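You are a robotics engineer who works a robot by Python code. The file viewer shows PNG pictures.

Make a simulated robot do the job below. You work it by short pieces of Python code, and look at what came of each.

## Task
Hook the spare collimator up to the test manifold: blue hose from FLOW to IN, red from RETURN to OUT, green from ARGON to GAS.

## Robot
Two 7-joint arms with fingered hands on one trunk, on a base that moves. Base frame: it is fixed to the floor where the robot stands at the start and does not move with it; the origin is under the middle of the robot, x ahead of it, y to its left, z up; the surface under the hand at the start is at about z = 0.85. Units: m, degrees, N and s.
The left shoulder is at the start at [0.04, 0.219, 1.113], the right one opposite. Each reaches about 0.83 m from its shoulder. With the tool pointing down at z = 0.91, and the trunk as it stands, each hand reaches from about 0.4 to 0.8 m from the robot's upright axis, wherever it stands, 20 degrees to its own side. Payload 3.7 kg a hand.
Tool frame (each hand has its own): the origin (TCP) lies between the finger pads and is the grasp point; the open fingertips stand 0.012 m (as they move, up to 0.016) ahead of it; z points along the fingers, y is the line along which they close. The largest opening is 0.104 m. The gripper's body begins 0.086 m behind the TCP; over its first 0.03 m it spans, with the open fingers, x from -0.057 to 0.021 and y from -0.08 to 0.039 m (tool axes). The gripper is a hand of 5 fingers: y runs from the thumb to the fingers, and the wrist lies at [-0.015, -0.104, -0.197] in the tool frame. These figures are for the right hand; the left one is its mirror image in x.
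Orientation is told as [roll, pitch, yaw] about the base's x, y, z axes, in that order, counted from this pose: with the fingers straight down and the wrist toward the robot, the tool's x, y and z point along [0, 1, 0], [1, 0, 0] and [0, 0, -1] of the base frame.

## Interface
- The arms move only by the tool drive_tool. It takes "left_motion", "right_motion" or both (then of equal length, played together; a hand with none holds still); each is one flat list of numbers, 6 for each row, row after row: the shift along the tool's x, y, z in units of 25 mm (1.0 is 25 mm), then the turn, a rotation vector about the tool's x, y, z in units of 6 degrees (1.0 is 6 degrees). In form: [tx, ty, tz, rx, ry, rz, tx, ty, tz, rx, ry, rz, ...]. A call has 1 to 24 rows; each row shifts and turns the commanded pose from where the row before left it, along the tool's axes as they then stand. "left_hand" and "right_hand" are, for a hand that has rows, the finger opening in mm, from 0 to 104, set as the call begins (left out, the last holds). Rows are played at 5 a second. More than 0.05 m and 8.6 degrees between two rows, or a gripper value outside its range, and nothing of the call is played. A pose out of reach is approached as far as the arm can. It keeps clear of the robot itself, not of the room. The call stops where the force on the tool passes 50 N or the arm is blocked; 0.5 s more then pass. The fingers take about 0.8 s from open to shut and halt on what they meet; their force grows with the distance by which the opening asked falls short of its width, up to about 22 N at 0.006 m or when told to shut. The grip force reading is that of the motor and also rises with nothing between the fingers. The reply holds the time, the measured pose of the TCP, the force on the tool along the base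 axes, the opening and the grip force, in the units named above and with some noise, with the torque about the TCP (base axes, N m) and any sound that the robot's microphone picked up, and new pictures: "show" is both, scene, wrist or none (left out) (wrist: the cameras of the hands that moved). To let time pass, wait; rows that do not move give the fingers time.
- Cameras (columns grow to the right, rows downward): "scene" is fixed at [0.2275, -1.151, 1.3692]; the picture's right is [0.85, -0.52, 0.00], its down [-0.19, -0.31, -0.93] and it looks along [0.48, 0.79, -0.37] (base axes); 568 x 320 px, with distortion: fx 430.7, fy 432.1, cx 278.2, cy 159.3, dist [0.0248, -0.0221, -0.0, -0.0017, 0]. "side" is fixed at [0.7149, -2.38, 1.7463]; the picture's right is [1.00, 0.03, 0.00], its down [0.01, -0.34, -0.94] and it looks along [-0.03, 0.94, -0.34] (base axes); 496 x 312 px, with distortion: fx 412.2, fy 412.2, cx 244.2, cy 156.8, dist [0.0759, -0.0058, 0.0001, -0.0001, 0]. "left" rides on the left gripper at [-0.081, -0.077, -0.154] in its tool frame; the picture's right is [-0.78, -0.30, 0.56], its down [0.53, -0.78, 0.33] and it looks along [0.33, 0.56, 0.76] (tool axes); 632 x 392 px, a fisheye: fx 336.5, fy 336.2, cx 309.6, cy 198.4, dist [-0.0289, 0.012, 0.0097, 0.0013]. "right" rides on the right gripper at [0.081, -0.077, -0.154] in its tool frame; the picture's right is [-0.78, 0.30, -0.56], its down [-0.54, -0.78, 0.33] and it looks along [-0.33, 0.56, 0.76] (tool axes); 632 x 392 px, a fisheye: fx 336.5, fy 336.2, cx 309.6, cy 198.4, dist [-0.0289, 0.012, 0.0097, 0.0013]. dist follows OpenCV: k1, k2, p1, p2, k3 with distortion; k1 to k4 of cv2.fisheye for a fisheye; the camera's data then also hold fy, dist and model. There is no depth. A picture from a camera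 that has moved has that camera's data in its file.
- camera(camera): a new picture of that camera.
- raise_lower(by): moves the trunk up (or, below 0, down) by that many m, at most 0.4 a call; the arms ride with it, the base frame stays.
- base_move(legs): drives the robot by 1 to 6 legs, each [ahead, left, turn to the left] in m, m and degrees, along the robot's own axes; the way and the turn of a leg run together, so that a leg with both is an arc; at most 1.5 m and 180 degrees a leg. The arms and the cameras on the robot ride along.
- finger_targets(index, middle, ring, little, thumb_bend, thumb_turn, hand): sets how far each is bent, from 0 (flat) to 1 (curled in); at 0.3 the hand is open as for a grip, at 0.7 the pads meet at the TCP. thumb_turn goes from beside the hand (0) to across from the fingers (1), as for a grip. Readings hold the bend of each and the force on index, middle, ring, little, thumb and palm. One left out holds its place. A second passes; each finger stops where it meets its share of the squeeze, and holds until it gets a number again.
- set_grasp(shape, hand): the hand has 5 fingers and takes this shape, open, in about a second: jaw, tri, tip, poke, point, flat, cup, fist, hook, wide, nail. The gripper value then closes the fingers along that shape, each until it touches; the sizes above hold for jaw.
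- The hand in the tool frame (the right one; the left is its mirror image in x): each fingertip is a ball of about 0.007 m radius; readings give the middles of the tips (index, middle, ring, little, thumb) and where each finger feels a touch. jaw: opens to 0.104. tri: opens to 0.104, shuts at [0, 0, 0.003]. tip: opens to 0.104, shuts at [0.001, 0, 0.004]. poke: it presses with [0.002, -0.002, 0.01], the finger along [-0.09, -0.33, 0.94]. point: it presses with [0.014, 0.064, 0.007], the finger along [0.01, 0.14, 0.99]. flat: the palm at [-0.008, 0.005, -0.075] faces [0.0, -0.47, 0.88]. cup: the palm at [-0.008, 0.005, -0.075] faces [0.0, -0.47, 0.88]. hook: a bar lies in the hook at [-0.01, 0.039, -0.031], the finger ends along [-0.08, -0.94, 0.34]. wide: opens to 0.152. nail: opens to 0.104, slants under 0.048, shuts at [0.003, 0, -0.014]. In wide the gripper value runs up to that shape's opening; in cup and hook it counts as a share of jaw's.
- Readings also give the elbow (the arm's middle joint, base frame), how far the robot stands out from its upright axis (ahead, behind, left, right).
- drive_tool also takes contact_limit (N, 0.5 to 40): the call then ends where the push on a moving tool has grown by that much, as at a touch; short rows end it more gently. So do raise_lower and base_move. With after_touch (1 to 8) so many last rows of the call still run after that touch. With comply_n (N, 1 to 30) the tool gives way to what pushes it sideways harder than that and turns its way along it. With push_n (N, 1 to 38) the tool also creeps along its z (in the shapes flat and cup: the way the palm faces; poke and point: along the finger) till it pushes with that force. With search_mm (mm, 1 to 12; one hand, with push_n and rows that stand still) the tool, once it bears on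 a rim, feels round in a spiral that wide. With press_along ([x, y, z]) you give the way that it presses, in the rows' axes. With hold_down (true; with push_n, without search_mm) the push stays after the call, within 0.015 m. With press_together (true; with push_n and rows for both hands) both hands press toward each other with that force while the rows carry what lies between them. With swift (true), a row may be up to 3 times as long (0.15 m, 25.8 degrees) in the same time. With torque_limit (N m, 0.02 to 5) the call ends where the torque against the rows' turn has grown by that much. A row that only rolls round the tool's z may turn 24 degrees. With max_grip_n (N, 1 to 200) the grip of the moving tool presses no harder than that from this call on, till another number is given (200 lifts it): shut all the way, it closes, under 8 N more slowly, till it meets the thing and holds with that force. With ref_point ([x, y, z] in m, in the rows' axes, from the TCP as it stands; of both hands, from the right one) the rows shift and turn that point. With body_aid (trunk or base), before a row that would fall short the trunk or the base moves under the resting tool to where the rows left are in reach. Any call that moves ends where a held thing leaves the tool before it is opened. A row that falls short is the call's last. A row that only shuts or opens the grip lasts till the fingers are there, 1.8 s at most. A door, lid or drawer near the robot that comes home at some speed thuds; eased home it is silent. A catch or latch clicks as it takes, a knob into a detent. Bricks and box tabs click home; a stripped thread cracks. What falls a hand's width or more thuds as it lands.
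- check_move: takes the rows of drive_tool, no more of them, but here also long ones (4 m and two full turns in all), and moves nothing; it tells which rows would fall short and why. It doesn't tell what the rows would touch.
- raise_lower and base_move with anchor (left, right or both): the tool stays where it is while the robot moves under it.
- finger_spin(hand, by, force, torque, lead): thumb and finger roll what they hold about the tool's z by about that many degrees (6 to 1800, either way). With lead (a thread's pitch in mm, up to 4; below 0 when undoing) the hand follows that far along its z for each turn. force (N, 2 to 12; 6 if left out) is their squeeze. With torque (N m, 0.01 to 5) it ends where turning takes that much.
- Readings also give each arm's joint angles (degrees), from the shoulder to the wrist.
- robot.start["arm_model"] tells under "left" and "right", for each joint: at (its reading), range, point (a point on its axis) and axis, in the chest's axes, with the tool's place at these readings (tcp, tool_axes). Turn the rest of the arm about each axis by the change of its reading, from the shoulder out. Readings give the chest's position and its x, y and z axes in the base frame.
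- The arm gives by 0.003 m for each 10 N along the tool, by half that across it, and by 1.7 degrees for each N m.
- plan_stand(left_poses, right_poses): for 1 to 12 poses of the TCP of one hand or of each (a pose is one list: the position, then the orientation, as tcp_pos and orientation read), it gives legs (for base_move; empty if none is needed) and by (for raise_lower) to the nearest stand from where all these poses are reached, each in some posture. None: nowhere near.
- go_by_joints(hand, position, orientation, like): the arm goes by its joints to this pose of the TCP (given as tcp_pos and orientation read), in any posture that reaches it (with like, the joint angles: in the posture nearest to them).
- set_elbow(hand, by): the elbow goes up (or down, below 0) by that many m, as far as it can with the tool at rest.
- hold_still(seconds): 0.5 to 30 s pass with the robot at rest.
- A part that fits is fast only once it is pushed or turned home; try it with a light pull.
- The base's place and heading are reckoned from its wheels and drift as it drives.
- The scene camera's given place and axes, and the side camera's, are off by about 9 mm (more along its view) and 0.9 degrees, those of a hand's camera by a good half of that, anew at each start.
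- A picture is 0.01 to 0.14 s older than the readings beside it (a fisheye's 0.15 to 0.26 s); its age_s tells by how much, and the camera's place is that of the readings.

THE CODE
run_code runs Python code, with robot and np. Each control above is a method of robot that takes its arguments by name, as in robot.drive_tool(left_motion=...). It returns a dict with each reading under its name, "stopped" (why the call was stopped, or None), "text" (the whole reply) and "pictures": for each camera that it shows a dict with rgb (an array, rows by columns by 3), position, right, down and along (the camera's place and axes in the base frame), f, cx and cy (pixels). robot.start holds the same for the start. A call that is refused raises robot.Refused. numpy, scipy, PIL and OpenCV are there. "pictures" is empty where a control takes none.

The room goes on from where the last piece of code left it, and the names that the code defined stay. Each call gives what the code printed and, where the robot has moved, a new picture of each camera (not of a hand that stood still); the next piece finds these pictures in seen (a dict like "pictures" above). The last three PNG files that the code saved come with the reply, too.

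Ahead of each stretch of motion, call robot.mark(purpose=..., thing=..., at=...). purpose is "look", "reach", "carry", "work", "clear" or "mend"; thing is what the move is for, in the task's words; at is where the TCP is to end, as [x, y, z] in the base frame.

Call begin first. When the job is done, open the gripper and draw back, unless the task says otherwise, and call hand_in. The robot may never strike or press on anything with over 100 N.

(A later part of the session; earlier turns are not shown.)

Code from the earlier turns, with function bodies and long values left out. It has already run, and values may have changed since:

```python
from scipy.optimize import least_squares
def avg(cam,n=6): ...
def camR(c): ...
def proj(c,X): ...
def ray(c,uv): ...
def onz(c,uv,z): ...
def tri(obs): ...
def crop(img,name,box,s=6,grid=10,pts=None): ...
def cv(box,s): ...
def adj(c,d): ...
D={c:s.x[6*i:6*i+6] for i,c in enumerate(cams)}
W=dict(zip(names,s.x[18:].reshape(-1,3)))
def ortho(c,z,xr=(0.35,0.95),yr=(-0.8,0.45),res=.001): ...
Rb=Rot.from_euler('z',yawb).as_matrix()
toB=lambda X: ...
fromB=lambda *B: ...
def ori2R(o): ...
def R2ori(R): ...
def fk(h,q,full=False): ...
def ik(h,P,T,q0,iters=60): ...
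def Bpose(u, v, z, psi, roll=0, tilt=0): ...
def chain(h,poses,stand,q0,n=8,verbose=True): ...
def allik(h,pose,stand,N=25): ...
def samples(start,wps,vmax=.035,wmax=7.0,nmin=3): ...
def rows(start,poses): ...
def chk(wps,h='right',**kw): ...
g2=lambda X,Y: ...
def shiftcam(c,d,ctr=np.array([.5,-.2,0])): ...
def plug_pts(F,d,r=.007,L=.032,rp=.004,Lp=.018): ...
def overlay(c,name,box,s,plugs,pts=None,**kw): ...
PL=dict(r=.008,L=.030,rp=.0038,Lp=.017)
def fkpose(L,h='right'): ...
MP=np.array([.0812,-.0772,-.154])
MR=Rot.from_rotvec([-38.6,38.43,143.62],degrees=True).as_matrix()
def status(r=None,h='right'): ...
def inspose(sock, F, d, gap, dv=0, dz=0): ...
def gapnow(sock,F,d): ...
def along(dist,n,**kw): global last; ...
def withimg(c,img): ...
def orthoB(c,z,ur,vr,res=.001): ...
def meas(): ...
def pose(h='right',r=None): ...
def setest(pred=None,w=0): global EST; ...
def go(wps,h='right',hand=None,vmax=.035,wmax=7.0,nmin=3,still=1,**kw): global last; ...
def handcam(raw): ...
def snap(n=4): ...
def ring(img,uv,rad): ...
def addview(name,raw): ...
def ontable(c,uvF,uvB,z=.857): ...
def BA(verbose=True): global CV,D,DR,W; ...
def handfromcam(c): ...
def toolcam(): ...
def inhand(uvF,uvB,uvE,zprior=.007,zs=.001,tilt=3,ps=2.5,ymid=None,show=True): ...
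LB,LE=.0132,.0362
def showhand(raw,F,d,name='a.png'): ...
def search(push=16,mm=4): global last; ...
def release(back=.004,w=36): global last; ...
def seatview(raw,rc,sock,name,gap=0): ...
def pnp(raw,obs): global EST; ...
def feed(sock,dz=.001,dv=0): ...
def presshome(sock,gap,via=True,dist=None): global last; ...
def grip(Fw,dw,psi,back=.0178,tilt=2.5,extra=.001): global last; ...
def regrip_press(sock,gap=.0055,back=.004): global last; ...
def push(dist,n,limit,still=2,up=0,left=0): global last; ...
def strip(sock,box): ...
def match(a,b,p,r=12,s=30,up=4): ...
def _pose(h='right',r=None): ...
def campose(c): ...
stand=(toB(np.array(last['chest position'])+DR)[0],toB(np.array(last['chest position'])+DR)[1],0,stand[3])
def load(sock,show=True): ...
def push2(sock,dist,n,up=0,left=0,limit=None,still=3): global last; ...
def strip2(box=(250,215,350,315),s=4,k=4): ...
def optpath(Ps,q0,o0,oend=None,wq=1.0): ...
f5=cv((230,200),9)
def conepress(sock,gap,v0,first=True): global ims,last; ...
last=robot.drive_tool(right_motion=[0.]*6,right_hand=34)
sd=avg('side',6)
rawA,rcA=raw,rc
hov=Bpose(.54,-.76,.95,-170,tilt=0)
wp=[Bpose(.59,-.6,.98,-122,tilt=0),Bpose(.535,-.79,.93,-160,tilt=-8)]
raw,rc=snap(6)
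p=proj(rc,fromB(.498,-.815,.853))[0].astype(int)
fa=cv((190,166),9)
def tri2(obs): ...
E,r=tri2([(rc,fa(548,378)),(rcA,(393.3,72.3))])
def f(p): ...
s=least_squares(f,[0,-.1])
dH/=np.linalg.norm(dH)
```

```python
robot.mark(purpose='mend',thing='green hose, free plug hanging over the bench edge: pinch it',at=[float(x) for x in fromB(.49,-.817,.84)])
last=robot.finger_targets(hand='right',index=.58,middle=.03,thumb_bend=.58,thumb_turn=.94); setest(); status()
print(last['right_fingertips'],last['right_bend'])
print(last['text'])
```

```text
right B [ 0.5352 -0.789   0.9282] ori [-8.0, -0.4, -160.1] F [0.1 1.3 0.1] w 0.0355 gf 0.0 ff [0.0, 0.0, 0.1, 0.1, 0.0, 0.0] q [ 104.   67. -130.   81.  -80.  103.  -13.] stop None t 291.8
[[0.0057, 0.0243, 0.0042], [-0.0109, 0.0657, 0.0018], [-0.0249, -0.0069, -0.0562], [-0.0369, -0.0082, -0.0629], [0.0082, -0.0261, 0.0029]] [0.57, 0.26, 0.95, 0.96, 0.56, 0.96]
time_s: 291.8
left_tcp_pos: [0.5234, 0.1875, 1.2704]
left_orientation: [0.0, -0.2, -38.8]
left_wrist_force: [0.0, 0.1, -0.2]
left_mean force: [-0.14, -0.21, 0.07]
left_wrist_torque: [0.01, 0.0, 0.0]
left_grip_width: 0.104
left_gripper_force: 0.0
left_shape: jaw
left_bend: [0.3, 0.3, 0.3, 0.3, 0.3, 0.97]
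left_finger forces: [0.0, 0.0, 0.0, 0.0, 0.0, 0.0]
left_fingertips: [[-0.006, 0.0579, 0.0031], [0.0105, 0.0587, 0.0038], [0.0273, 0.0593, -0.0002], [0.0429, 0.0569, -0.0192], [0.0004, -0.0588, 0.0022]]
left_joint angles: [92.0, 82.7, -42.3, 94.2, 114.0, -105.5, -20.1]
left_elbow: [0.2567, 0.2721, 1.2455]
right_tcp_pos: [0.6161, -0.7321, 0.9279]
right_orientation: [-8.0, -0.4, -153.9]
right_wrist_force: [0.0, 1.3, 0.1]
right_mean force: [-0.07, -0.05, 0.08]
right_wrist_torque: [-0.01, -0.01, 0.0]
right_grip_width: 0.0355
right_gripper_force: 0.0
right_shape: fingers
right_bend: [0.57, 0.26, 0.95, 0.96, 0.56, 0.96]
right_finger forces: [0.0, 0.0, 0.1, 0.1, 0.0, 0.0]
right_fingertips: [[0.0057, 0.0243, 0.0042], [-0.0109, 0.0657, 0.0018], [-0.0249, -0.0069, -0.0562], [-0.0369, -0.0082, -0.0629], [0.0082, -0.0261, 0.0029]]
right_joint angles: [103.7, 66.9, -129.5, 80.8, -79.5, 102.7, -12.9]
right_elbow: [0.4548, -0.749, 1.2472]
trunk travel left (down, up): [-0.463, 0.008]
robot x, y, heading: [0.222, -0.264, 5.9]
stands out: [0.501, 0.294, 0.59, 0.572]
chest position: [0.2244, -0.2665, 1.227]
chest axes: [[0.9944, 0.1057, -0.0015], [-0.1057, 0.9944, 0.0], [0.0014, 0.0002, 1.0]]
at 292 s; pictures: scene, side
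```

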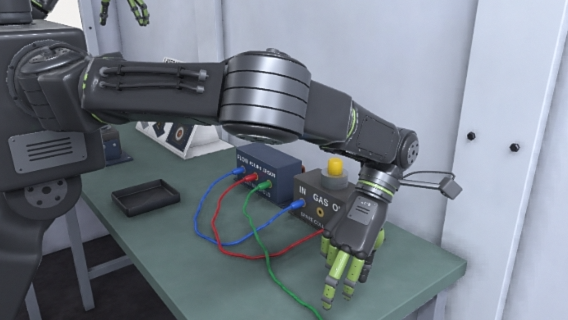

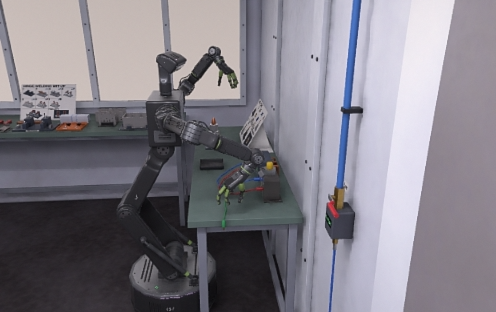

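```python
pP=np.array([.006,0,.004])
def Ppose(u,v,z,psi,tilt,roll=0):
    P,R=Bpose(u,v,z,psi,roll=roll,tilt=tilt); return P-R@pP,R
G=np.array([.4895,-.8243,.835])
pre=Ppose(G[0],G[1]-.004,G[2]+.04,-180,-28); fin=Ppose(*G,-180,-28)
o_=chain('right',[('pre',pre),('fin',fin)],stand,last['right_joint angles'])
st=pose(); t=robot.check_move(right_motion=rows(st,[pre,fin]))['text']; print(t)
if t.startswith('every row'):
    go([pre],vmax=.02,still=2,max_grip_n=8)
    print(last['right_fingertips'],last['right_bend'],last['right_shape'])
    raw,rc=snap(4)
    P,R=pose(); print([toB(P+R@np.array(f)).tolist() for f in last['right_fingertips']])
    overlay(rc,'a.png',(220,190,360,320),8,[(E+LE*dH,dH)],proj(rc,[E,fromB(*G)]),**PL)
```

```text
right pre [  88.   68. -128.   53.  -57.  103.  -33.] err 0.000 worst 0.000 elbow [ 0.36 -0.79  1.21] wrist [ 0.59 -0.9   1.06]
right fin [  80.   64. -128.   48.  -53.   99.  -36.] err 0.000 worst 0.000 elbow [ 0.38 -0.78  1.19] wrist [ 0.59 -0.9   1.02]
every row is in reach
right fingertips at the last pose, as now bent (base frame): [[0.549, -0.775, 0.837], [0.505, -0.766, 0.846], [0.58, -0.773, 0.904], [0.58, -0.765, 0.915], [0.599, -0.772, 0.837]]
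right B [ 0.4886 -0.8254  0.8833] ori [-28.1, -0.1, -179.9] F [-1.3  0.2  0.5] w 0.0344 gf 0.1 ff [0.1, 0.1, 0.0, 0.0, 0.0, 0.0] q [  88.   69. -127.   55.  -58.  103.  -32.] stop None t 293.9
[[0.0057, 0.0243, 0.0042], [-0.0114, 0.0907, -0.0074], [-0.0249, -0.0069, -0.0562], [-0.0369, -0.0082, -0.0629], [0.0081, -0.0255, 0.0024]] [0.57, 0.12, 0.95, 0.96, 0.52, 0.96] fingers
[[0.4643, -0.8285, 0.8769], [0.3979, -0.8189, 0.8953], [0.4956, -0.8298, 0.9446], [0.4969, -0.8224, 0.9561], [0.5141, -0.8314, 0.8773]]
at 294 s; pictures: scene, right, side, a.png
```

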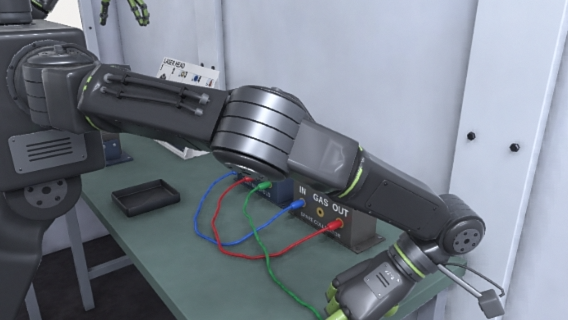

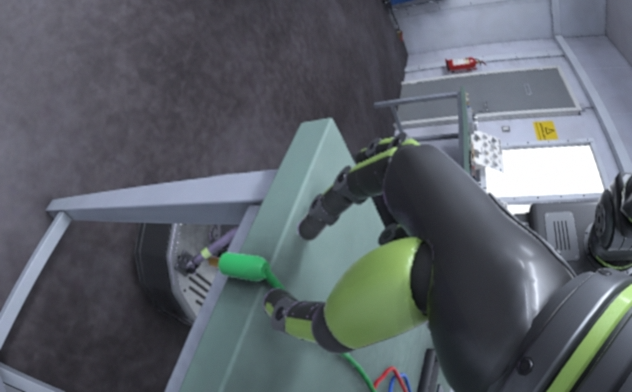

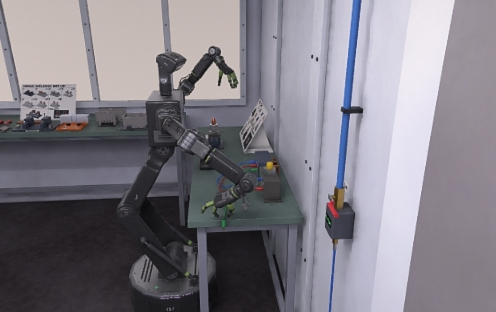

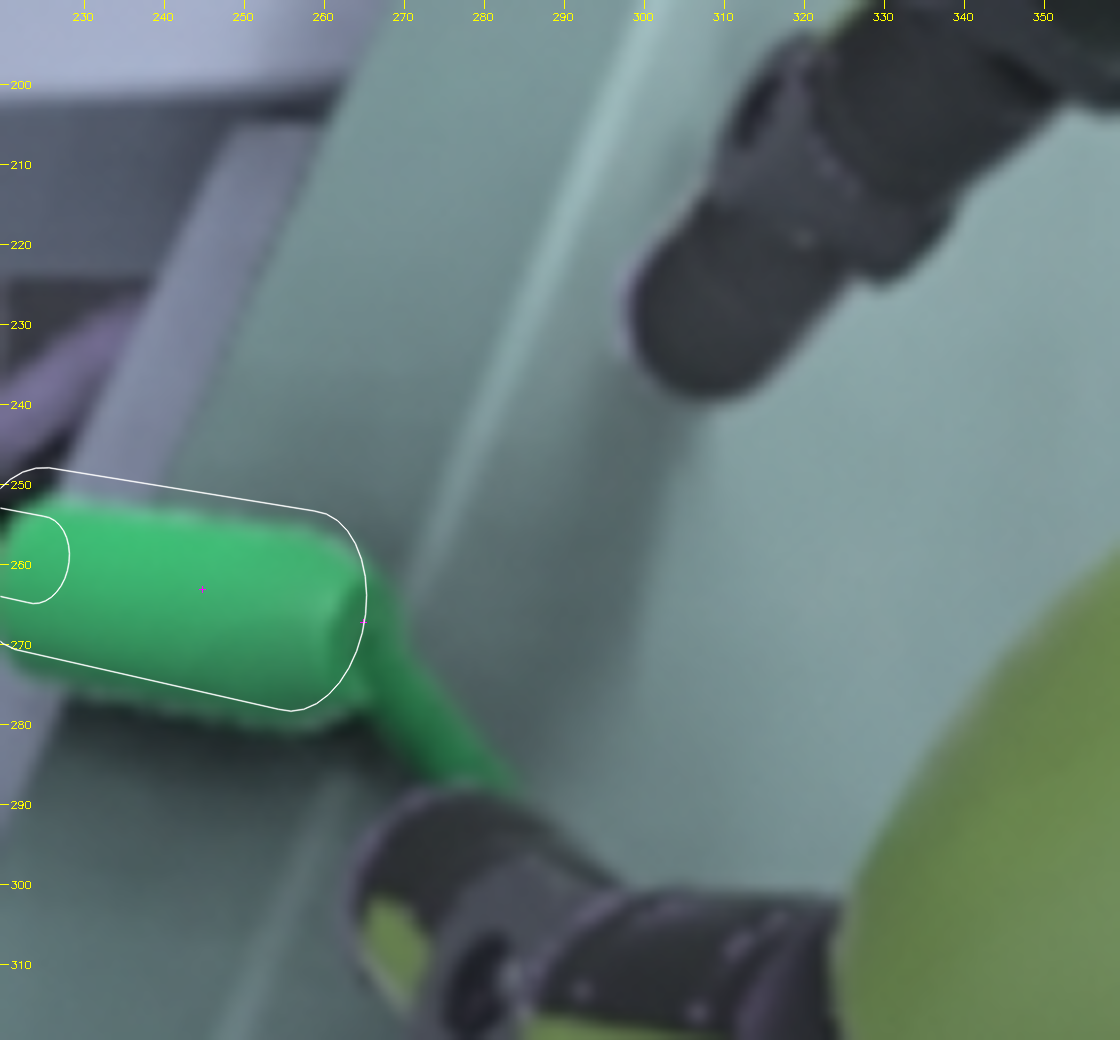

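```python
fb=cv((220,190),8)
for q in [(645,30),(430,520),(250,1020)]: print('edge',toB(onz(rc,fb(*q),.85)))
print('top',toB(onz(rc,fb(372,628),.8515)))
pP=np.array([.007,-.0005,.0035])
G=np.array([.491,-.8245,.8365])
mid=Ppose(G[0],G[1]-.0025,G[2]+.018,-176,-29); fin=Ppose(*G,-175,-30)
for f in last['right_fingertips']: print(toB(fin[0]+fin[1]@np.array(f)))
go([mid,fin],vmax=.005,contact_limit=2.5,still=2)
print(last['right_fingertips'],last['right_bend'])
raw,rc=snap(3); P,R=pose(); print([toB(P+R@np.array(f)).tolist() for f in last['right_fingertips']])
overlay(rc,'a.png',(220,190,360,320),8,[(E+LE*dH+fromB(.0015,0,0),dH)],proj(rc,[fromB(*G)]+[P+R@np.array(last['right_fingertips'][i]) for i in (0,4)]),**PL)
```

```text
edge [ 0.426  -0.8173  0.85  ]
edge [ 0.4785 -0.8189  0.85  ]
edge [ 0.5218 -0.8163  0.85  ]
top [ 0.4903 -0.8221  0.8515]
[ 0.4662 -0.8252  0.8365]
[ 0.3992 -0.822   0.8551]
[ 0.4976 -0.8262  0.9042]
[ 0.4983 -0.819   0.916 ]
[ 0.516  -0.8238  0.8369]
right B [ 0.4898 -0.8202  0.8432] ori [-30.1, 0.4, -175.2] F [-0.   0.5  0. ] w 0.0336 gf 0.0 ff [0.0, 0.0, 0.1, 0.0, 0.0, 0.0] q [  79.   64. -126.   49.  -56.  100.  -40.] stop None t 296.6
[[0.0057, 0.0243, 0.0042], [-0.0113, 0.0927, -0.0093], [-0.0249, -0.0069, -0.0562], [-0.0369, -0.0082, -0.0629], [0.0088, -0.0239, 0.0023]] [0.57, 0.09, 0.95, 0.96, 0.57, 0.96]
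[[0.4659, -0.825, 0.8365], [0.3969, -0.8229, 0.8563], [0.4968, -0.8262, 0.9044], [0.4974, -0.8191, 0.9162], [0.5142, -0.8246, 0.837]]
at 297 s; pictures: scene, right, side, a.png
```

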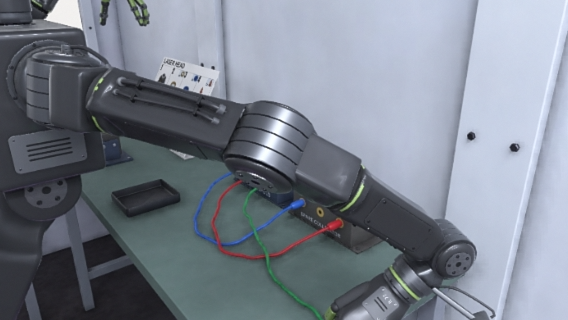

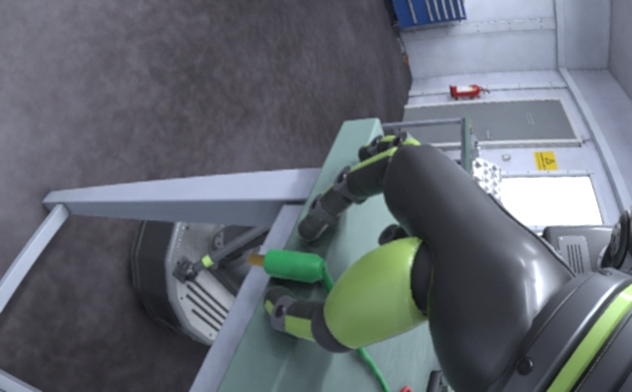

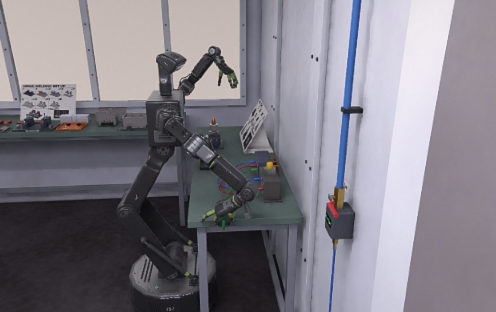

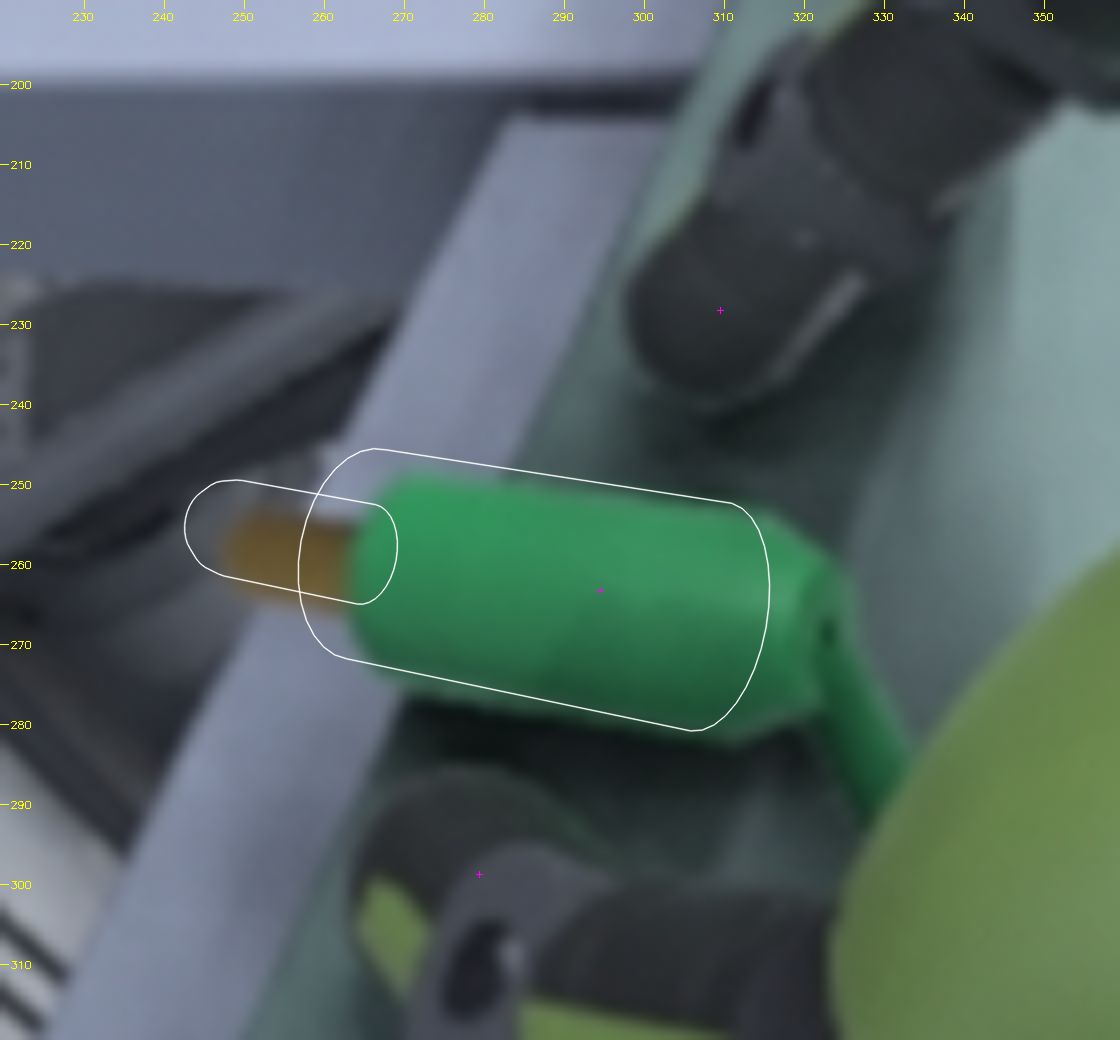

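```python
def camat(P,R):
    o=dict(raw); o['position']=P+R@MP; o['right'],o['down'],o['along']=(R@MR).T; return adj(o,D['right'])
c1=camat(fromB(.5351,-.7894,.9288),Rb@ori2R([-8.0,-.4,-160.1])); print(proj(c1,E),fa(548,378))
c2=camat(fromB(.4886,-.8254,.8833),Rb@ori2R([-28.1,-.1,-179.9]))
E2,r=tri2([(c1,fa(552,375)),(c2,fb(372,628)),(rc,fb(822,632))]); print(toB(E2),r)
E3,r=tri2([(c1,fa(552,375)),(rc,fb(822,632))]); print(toB(E3),r)
for q in [(910,330),(800,680),(720,880)]: print('edge',toB(onz(rc,fb(*q),.85)),toB(onz(rc,fb(*q),.853)))
print(toB(c1['position']),toB(rc['position']))
```

```text
[[249.91673136 207.87455731]] [250.44444444 207.55555556]
[ 0.4913 -0.8234  0.8535] [-0.6  0.3  0.8  0.8 -0.3 -1. ]
[ 0.4917 -0.8234  0.854 ] [-0.5  0.5  0.3 -0.3]
edge [ 0.4637 -0.8207  0.85  ] [ 0.4675 -0.8256  0.853 ]
edge [ 0.4923 -0.8173  0.85  ] [ 0.4952 -0.8223  0.853 ]
edge [ 0.5085 -0.8174  0.85  ] [ 0.5108 -0.8224  0.853 ]
[ 0.6396 -0.8603  1.0698] [ 0.5745 -0.9615  0.9365]
at 297 s; pictures: none, as the robot has not moved
```

```python
last=robot.finger_targets(hand='right',index=.76,thumb_bend=.76); setest(); status()
print(last['right_fingertips'],last['right_bend'])
raw,rc=snap(2); P,R=pose(); print([toB(P+R@np.array(f)).tolist() for f in last['right_fingertips']])
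crop(raw['rgb'],'a.png',(220,190,360,320),8)
```

```text
right B [ 0.4895 -0.8201  0.8434] ori [-30.1, 0.4, -175.2] F [ 0.4 -0.2 -0.4] w 0.0117 gf 4.7 ff [4.0, 0.0, 0.1, 0.0, 4.2, 0.0] q [  79.   64. -126.   49.  -56.  100.  -40.] stop None t 297.8
  > right_touch: [[0.0075, 0.0136, 0.0041], -, -, -, [0.0073, -0.0033, 0.0018]]
[[0.0077, 0.0181, 0.0032], [-0.0113, 0.0927, -0.0093], [-0.0249, -0.0069, -0.0562], [-0.0369, -0.0082, -0.0629], [0.0086, -0.0091, 0.0018]] [0.63, 0.09, 0.95, 0.96, 0.68, 0.97]
[[0.4719, -0.8266, 0.8366], [0.3966, -0.8228, 0.8565], [0.4965, -0.8261, 0.9045], [0.4971, -0.819, 0.9164], [0.4992, -0.8258, 0.8376]]
at 298 s; pictures: scene, right, side, a.png
```

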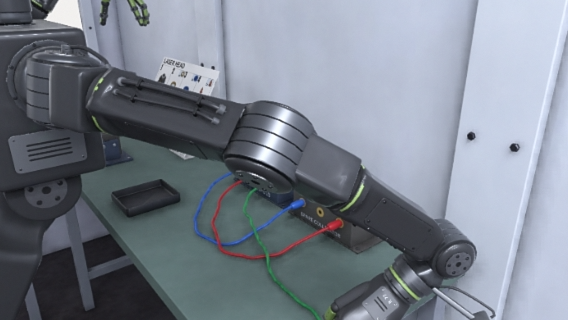

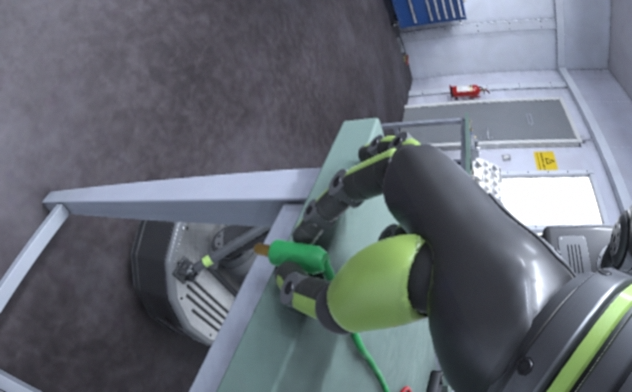

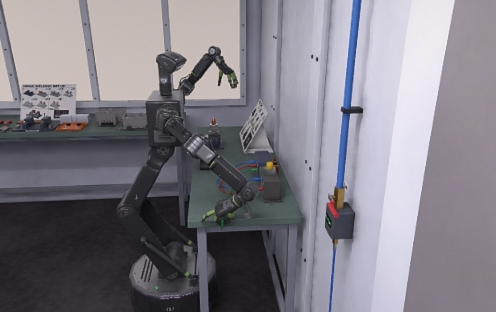

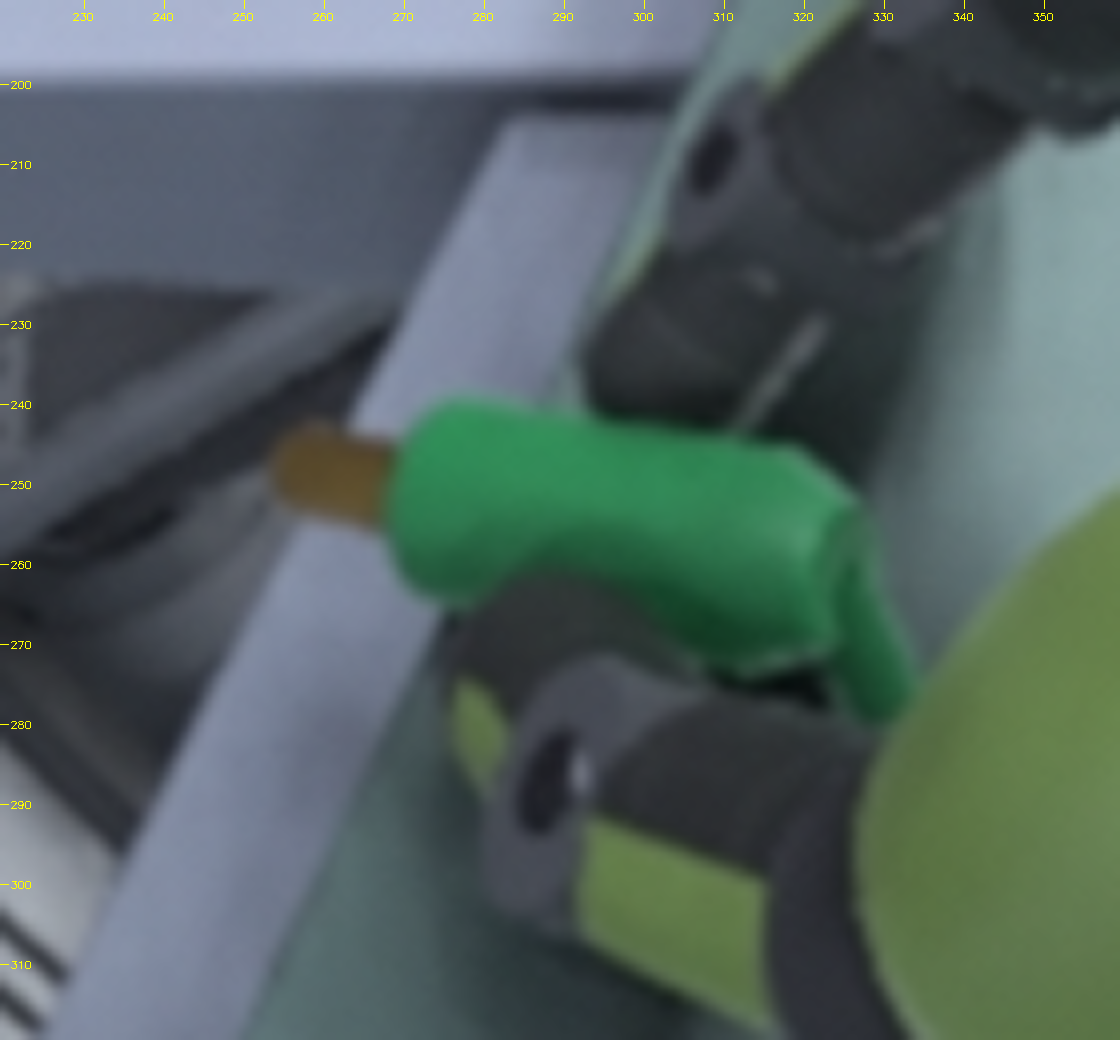

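```python
pP=np.array([.008,.0045,.0025])
P,R=pose(); g0=toB(P+R@pP); print(g0)
wp=[Ppose(g0[0],g0[1]-.002,.868,-175,-30),Ppose(g0[0]+.004,g0[1]+.002,.905,-172,-24),Ppose(.54,-.77,.912,-153,-8),Ppose(.585,-.72,.89,-130,7)]
o_=chain('right',[(str(i),p) for i,p in enumerate(wp)],stand,last['right_joint angles'])
if max(e for q,e in o_)<.001:
    robot.mark(purpose='mend',thing='green hose, free plug: lift it back onto the bench',at=[float(x) for x in wp[-1][0]])
    go(wp,vmax=.016,still=1)
    print(last['right_fingertips'],last['right_bend'])
    raw,rc=snap(1); crop(raw['rgb'],'a.png',(220,190,360,320),8)
```

```text
[ 0.4855 -0.8261  0.8372]
right 0 [  85.   66. -127.   51.  -58.  104.  -38.] err 0.000 worst 0.000 elbow [ 0.37 -0.79  1.2 ] wrist [ 0.6  -0.9   1.05]
right 1 [  96.   71. -127.   64.  -67.  106.  -28.] err 0.000 worst 0.000 elbow [ 0.35 -0.8   1.22] wrist [ 0.61 -0.87  1.1 ]
right 2 [ 102.   65. -128.   85.  -82.  101.  -13.] err 0.000 worst 0.000 elbow [ 0.38 -0.78  1.24] wrist [ 0.64 -0.72  1.11]
right 3 [ 100.   56. -130.  100. -100.   94.   -3.] err 0.000 worst 0.000 elbow [ 0.42 -0.76  1.24] wrist [ 0.62 -0.61  1.09]
right B [ 0.5818 -0.7118  0.8905] ori [6.8, -0.2, -129.9] F [ 0.3 -0.3  0.1] w 0.0116 gf 4.5 ff [4.3, 0.0, 0.0, 0.0, 4.2, 0.0] q [  96.   57. -126.  100. -102.   95.   -3.] stop None t 301.8
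  > right_touch: [[0.0072, 0.0135, 0.0046], -, -, -, [0.0067, -0.0031, 0.0024]]
[[0.0068, 0.0166, 0.0029], [-0.0113, 0.0927, -0.0093], [-0.0249, -0.0069, -0.0562], [-0.0369, -0.0082, -0.0629], [0.0088, -0.0093, 0.0015]] [0.63, 0.09, 0.95, 0.96, 0.68, 0.97]
at 302 s; pictures: scene, right, side, a.png
```

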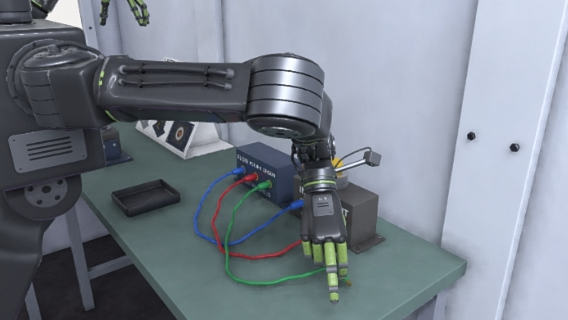

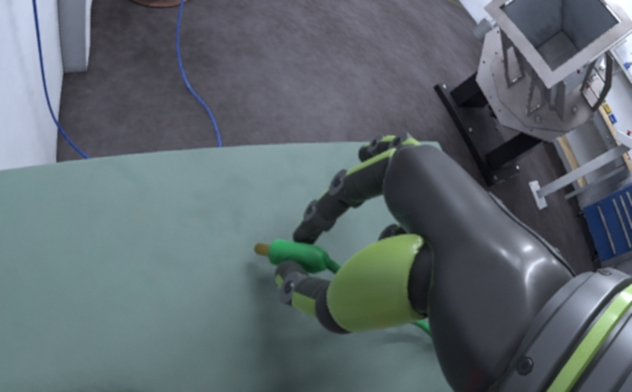

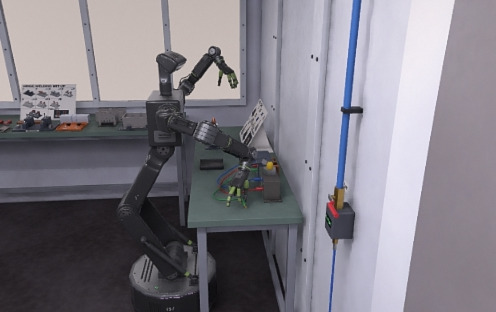

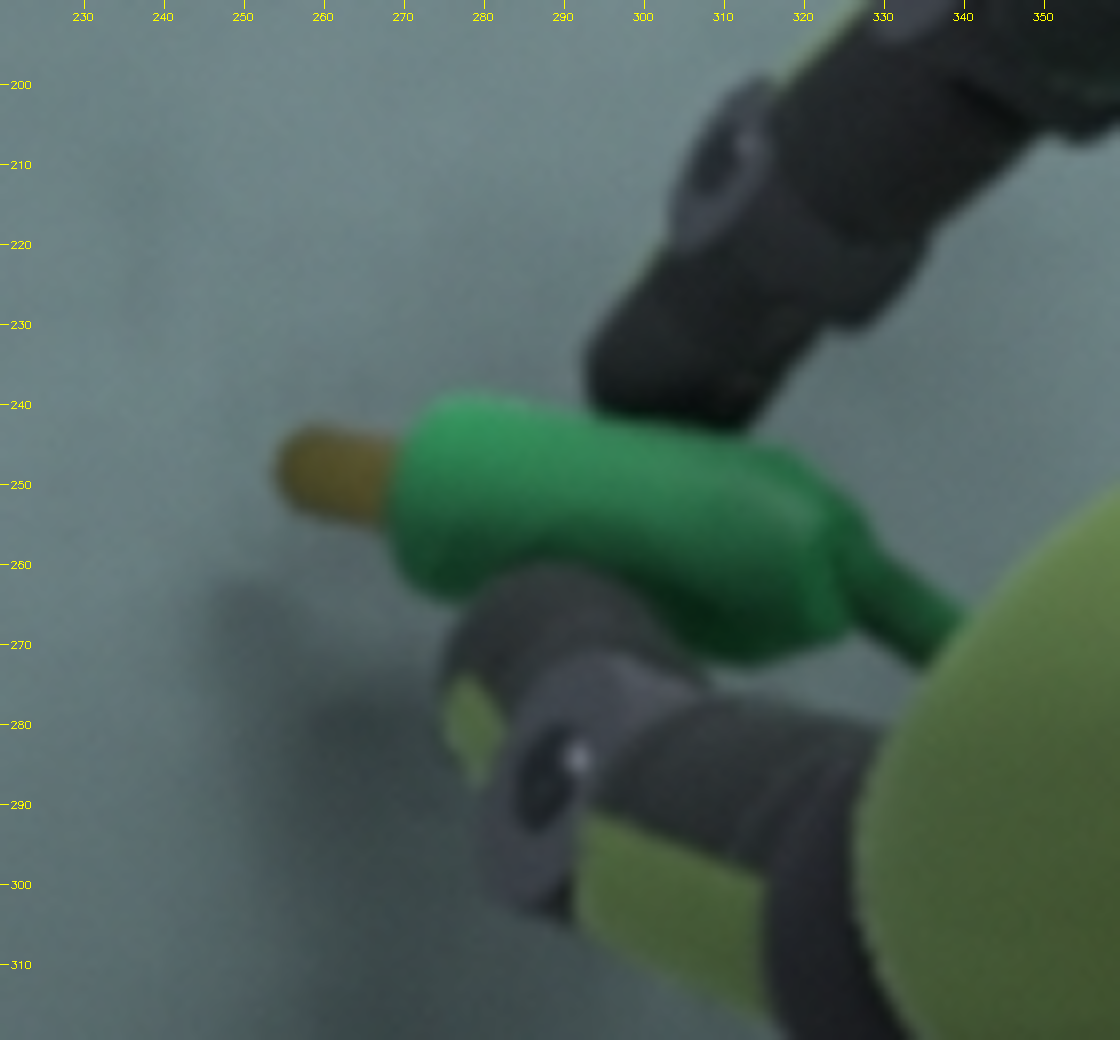

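```python
xh=np.array([.766,-.643]); b=np.array([.585,-.72])
wp=[Ppose(*(b-.001*xh),.879,-130,7),Ppose(*(b-.009*xh),.869,-130,6),Ppose(*(b-.012*xh),.8585,-130,4)]
go(wp,vmax=.005,contact_limit=4,still=1)
print(last['right_fingertips'],last['right_bend'])
raw,rc=snap(2); crop(raw['rgb'],'a.png',(230,200,350,310),9)
```

```text
right B [ 0.5722 -0.704   0.8617] ori [4.2, 0.2, -130.0] F [0.6 0.1 3.1] w 0.0098 gf 4.6 ff [4.4, 0.0, 0.1, 0.0, 4.5, 0.1] q [  92.   56. -126.   98. -102.   92.   -3.] stop None t 304.0
  > right_touch: [[0.0073, 0.0114, 0.0029], -, -, -, [0.0081, -0.0027, 0.0032]]
[[0.0079, 0.0157, 0.0031], [-0.0113, 0.0927, -0.0093], [-0.0249, -0.0069, -0.0562], [-0.0369, -0.0082, -0.0629], [0.0086, -0.0079, 0.001]] [0.64, 0.09, 0.95, 0.96, 0.68, 0.97]
at 304 s; pictures: scene, right, side, a.png
```

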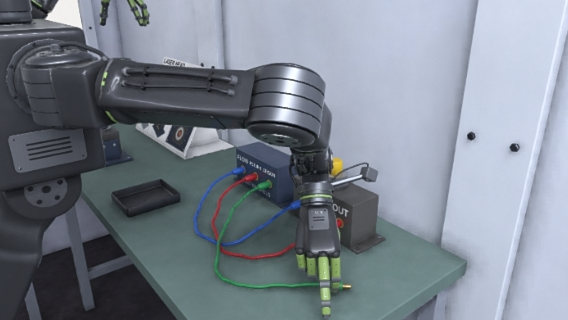

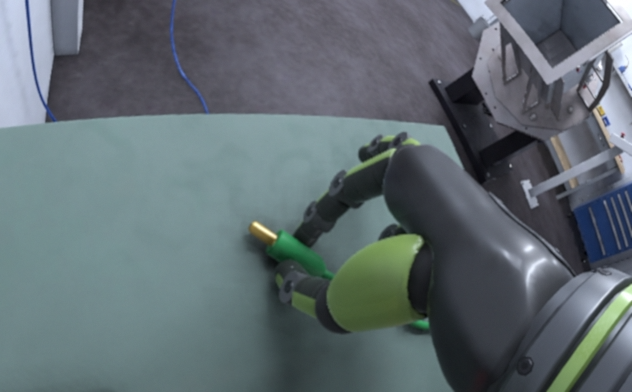

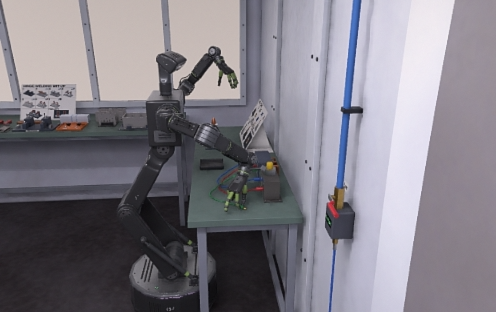

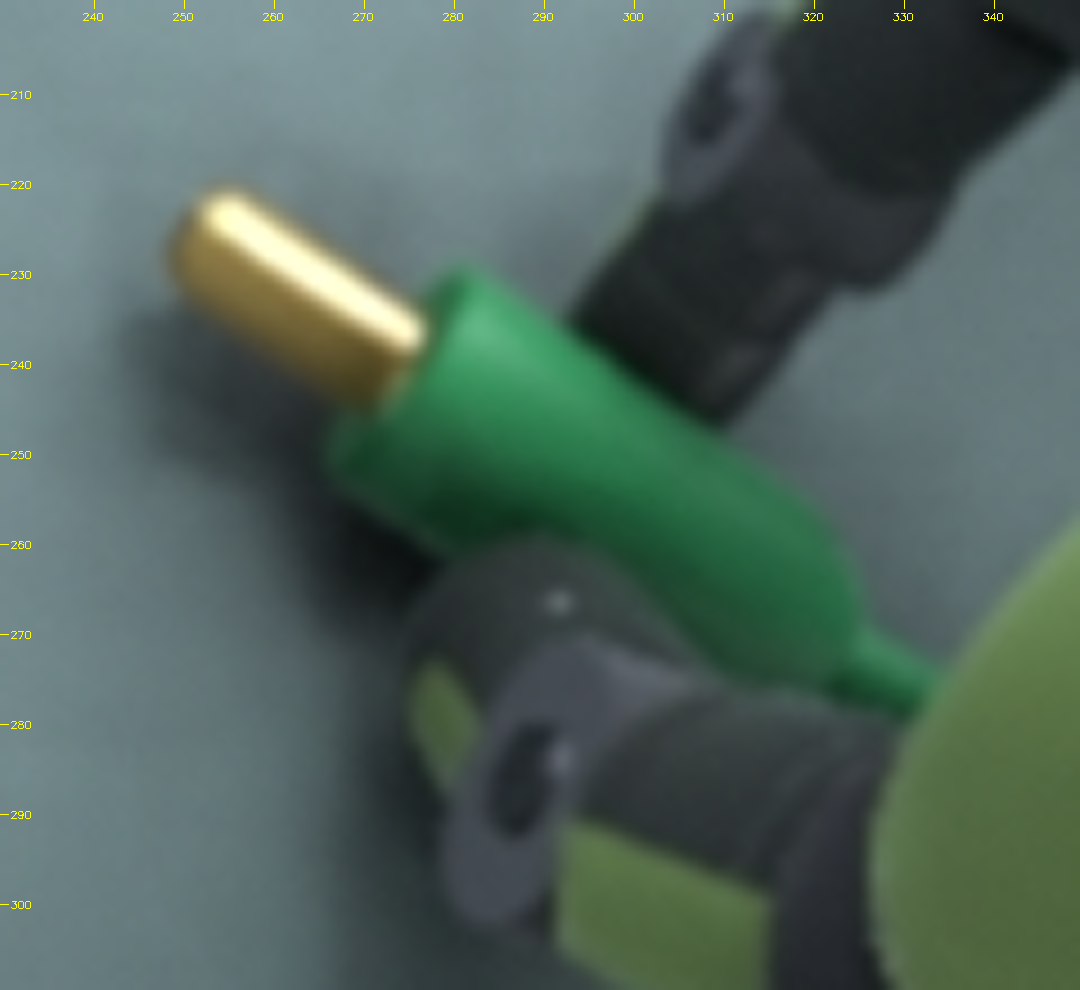

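```python
Fw,dw,psi=ontable(rc,f5(398,372),f5(840,655),z=.8585)
g=toB(Fw-.0172*dw); print(g)
go([Bpose(g[0],g[1],.866,max(-140,min(-120,psi)),tilt=2.5)],nmin=2,still=3,hand=23,max_grip_n=200)
print(last['right_fingertips'],last['right_bend'],last['right_shape'])
raw,rc=snap(2); crop(raw['rgb'],'a.png',(230,200,350,310),9)
```

```text
front [ 0.587  -0.7231  0.8585] psi -133.8 len 0.0348
[ 0.5745 -0.7111  0.8585]
right B [ 0.5753 -0.7112  0.8654] ori [2.6, -0.2, -133.5] F [-0.2 -0.5  0.3] w 0.0253 gf 9.4 ff [0.0, 0.1, 0.0, 0.0, 0.0, 0.0] q [  92.   56. -125.   94.  -98.   93.   -5.] stop None t 305.7
[[0.0084, 0.0173, 0.0039], [-0.0091, 0.0203, 0.0038], [-0.0256, -0.0065, -0.0554], [-0.0368, -0.0086, -0.0609], [0.0003, -0.018, 0.0016]] [0.62, 0.6, 0.95, 0.97, 0.61, 1.0] tri
at 306 s; pictures: scene, right, side, a.png
```

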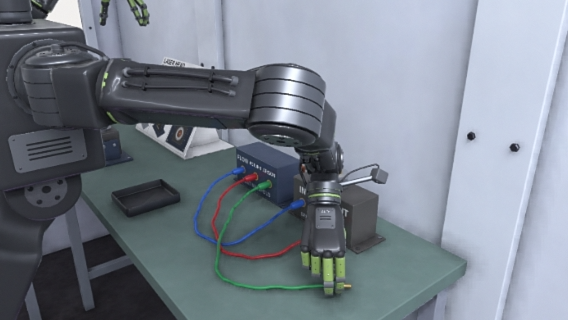

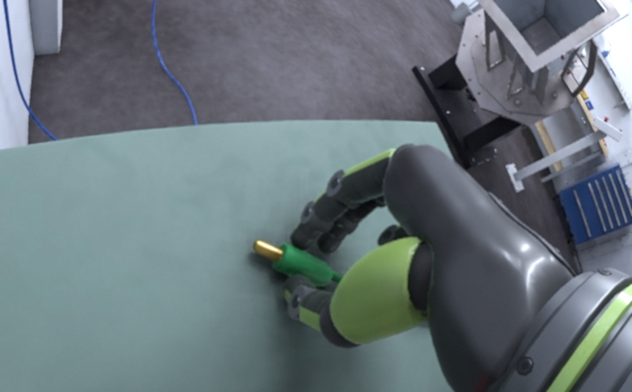

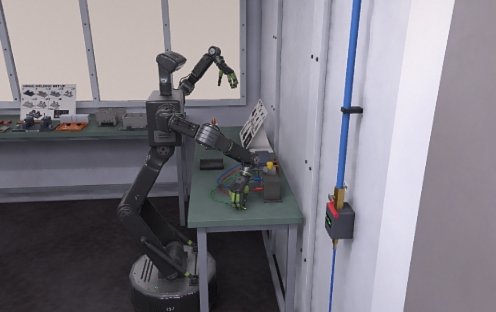

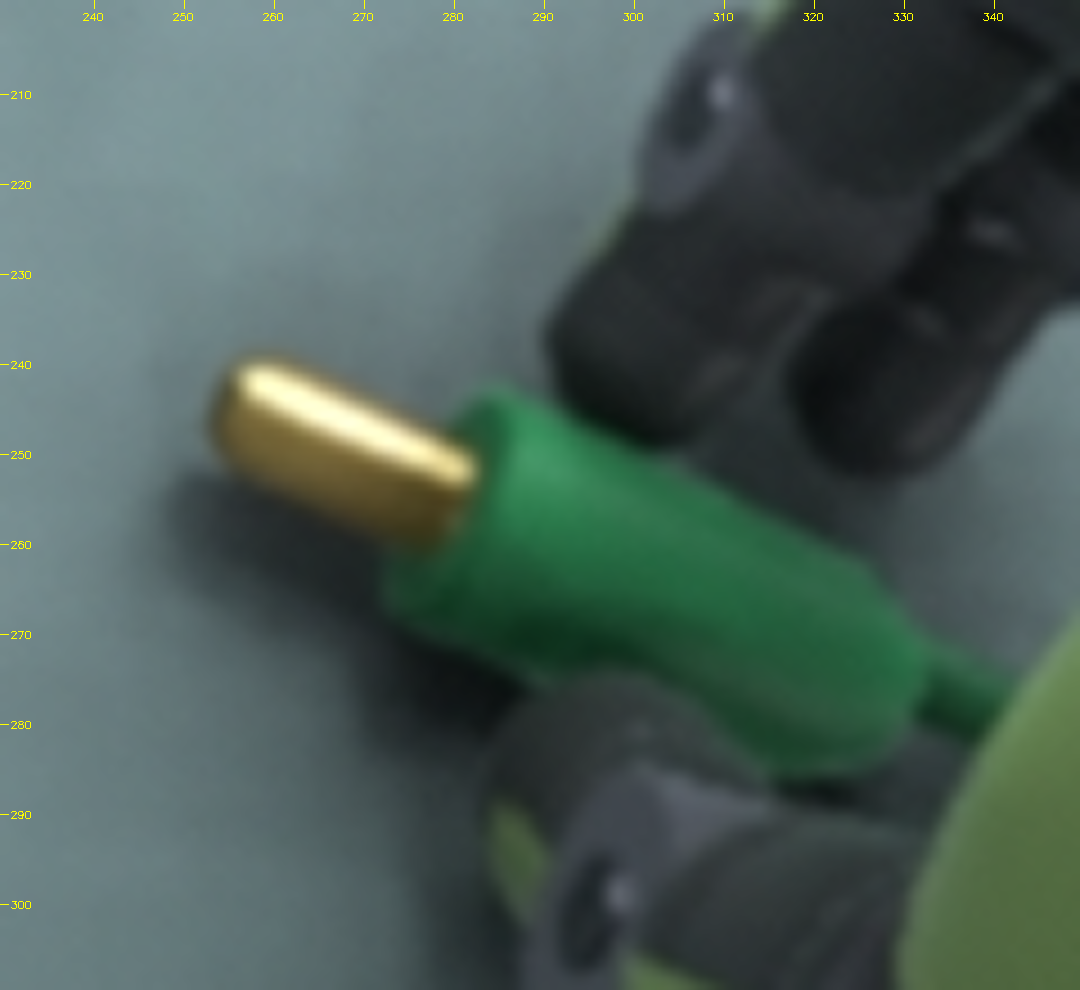

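```python
Fw,dw,psi=ontable(rc,f5(447,507),f5(922,685))
g=toB(Fw-.017*dw); print(g)
robot.mark(purpose='reach',thing='green hose, second plug',at=[float(x) for x in fromB(g[0],g[1],.862)])
go([Bpose(g[0],g[1],.858,max(-138,min(-128,psi)),tilt=2.5)],vmax=.003,contact_limit=2.5,still=0)
r1=avg('right',1); crop(r1['rgb'],'b.png',(230,200,350,310),6)
if last['stopped'] and pose()[0][2]<.8645:
    last=robot.drive_tool(right_motion=[0,0,.0008/.025,0,0,0]+[0.]*6*4,right_hand=0); setest(); status(); print(last['right_fingertips'])
    r1=avg('right',1); crop(r1['rgb'],'a.png',(230,200,350,310),6)
```

```text
front [ 0.586  -0.7226  0.857 ] psi -124.8 len 0.0370
[ 0.5721 -0.7129  0.857 ]
right B [ 0.5746 -0.7123  0.8629] ori [2.1, -0.4, -131.8] F [-0.3  0.1 -0.2] w 0.0218 gf 0.0 ff [0.1, 0.4, 0.1, 0.0, 0.0, 0.0] q [  92.   56. -126.   95.  -99.   93.   -6.] stop stopped in row 4 (right hand): the force on the tool changed by as much as was asked; the commanded pose now lies on the row's line, as far along as the tool got t 306.9
right B [ 0.5745 -0.7123  0.8628] ori [2.2, -0.3, -131.8] F [-0.4  0.2  0.5] w 0.0103 gf 21.4 ff [10.4, 10.1, 0.1, 0.1, 20.4, 0.1] q [  92.   56. -126.   95.  -99.   93.   -6.] stop None t 308.5
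  > right_touch: [[0.0089, 0.0071, 0.004], [-0.0091, 0.0072, 0.0033], -, -, [0.0002, -0.0081, 0.0029]]
[[0.0087, 0.012, 0.0034], [-0.0093, 0.0123, 0.0041], [-0.0252, -0.0066, -0.064], [-0.0364, -0.0065, -0.0678], [0.0007, -0.0124, 0.0033]]
at 309 s; pictures: scene, right, side, b.png, a.png
```

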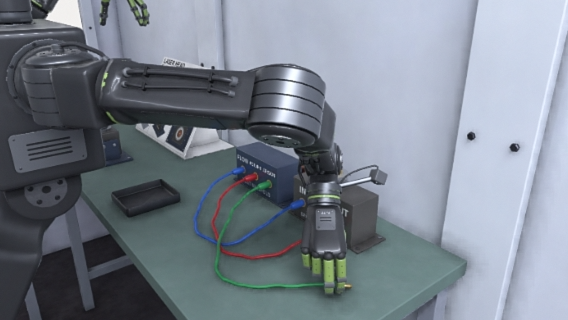

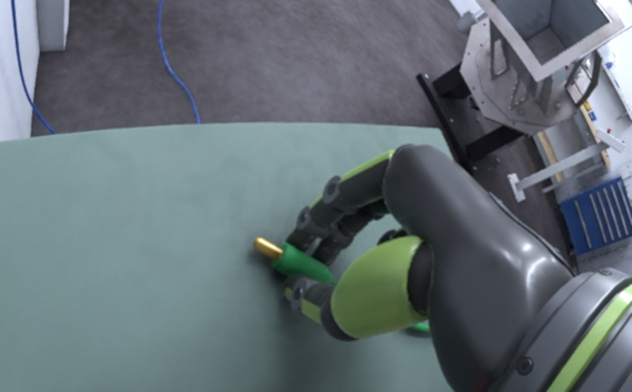

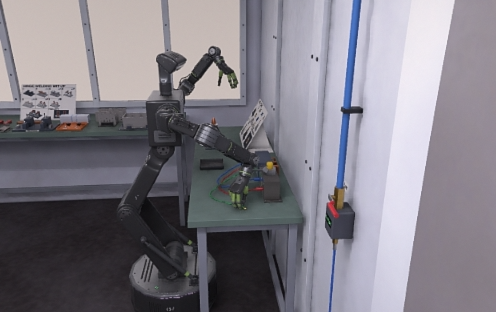

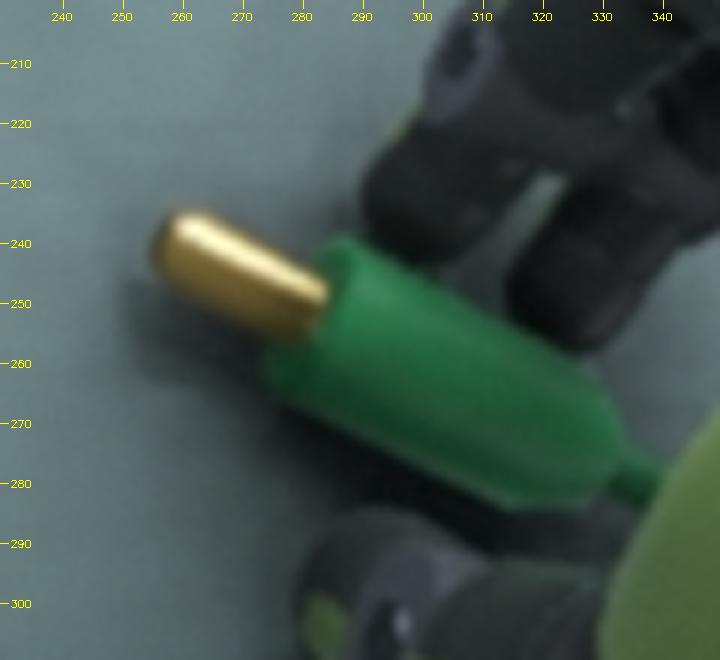

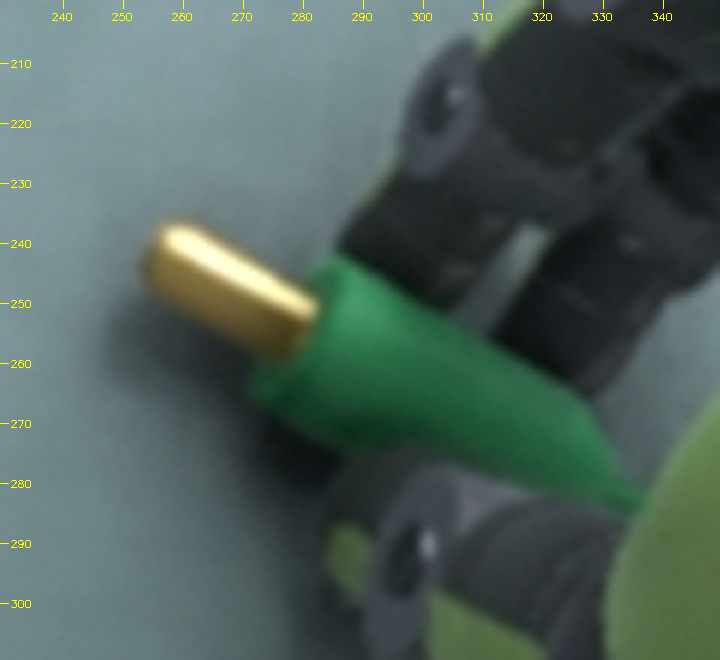

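```python
wp=[Bpose(.573,-.70,.9,-125,tilt=2.5),Bpose(.575,-.615,.928,-102,tilt=3),Bpose(.593,-.5517,.906,-89,tilt=3)]
o_=chain('right',[(str(i),p) for i,p in enumerate(wp)],stand,last['right_joint angles'])
if max(e for q,e in o_)<.001:
    robot.mark(purpose='carry',thing='green hose plug to GAS',at=[float(x) for x in wp[-1][0]])
    go(wp,vmax=.022,still=2)
    raw,rc=snap(3)
    crop(raw['rgb'],'a.png',(230,200,350,310),9)
    crop(raw['rgb'],'c.png',(70,140,190,300),7,pts=proj(rc,[W[k] for k in ['GAS','IN']]))
```

```text
right 0 [  98.   58. -125.  103. -101.   97.   -9.] err 0.000 worst 0.000 elbow [ 0.41 -0.76  1.24] wrist [ 0.61 -0.6   1.1 ]
right 1 [ 101.   51. -124.  117. -106.  100.  -10.] err 0.000 worst 0.000 elbow [ 0.44 -0.74  1.25] wrist [ 0.57 -0.51  1.12]
right 2 [  97.   40. -123.  116. -109.   97.  -11.] err 0.000 worst 0.000 elbow [ 0.49 -0.69  1.24] wrist [ 0.57 -0.45  1.1 ]
right B [ 0.5941 -0.5513  0.9055] ori [3.1, -0.1, -89.2] F [-0.3  1.  -0.3] w 0.0101 gf 22.5 ff [11.1, 9.9, 0.1, 0.0, 21.1, 0.1] q [  96.   39. -123.  116. -110.   97.  -10.] stop None t 311.2
  > right_touch: [[0.0101, 0.0078, 0.0044], [-0.0085, 0.0083, 0.0046], -, -, [0.0, -0.0085, 0.0028]]
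at 311 s; pictures: scene, right, side, a.png, c.png
```

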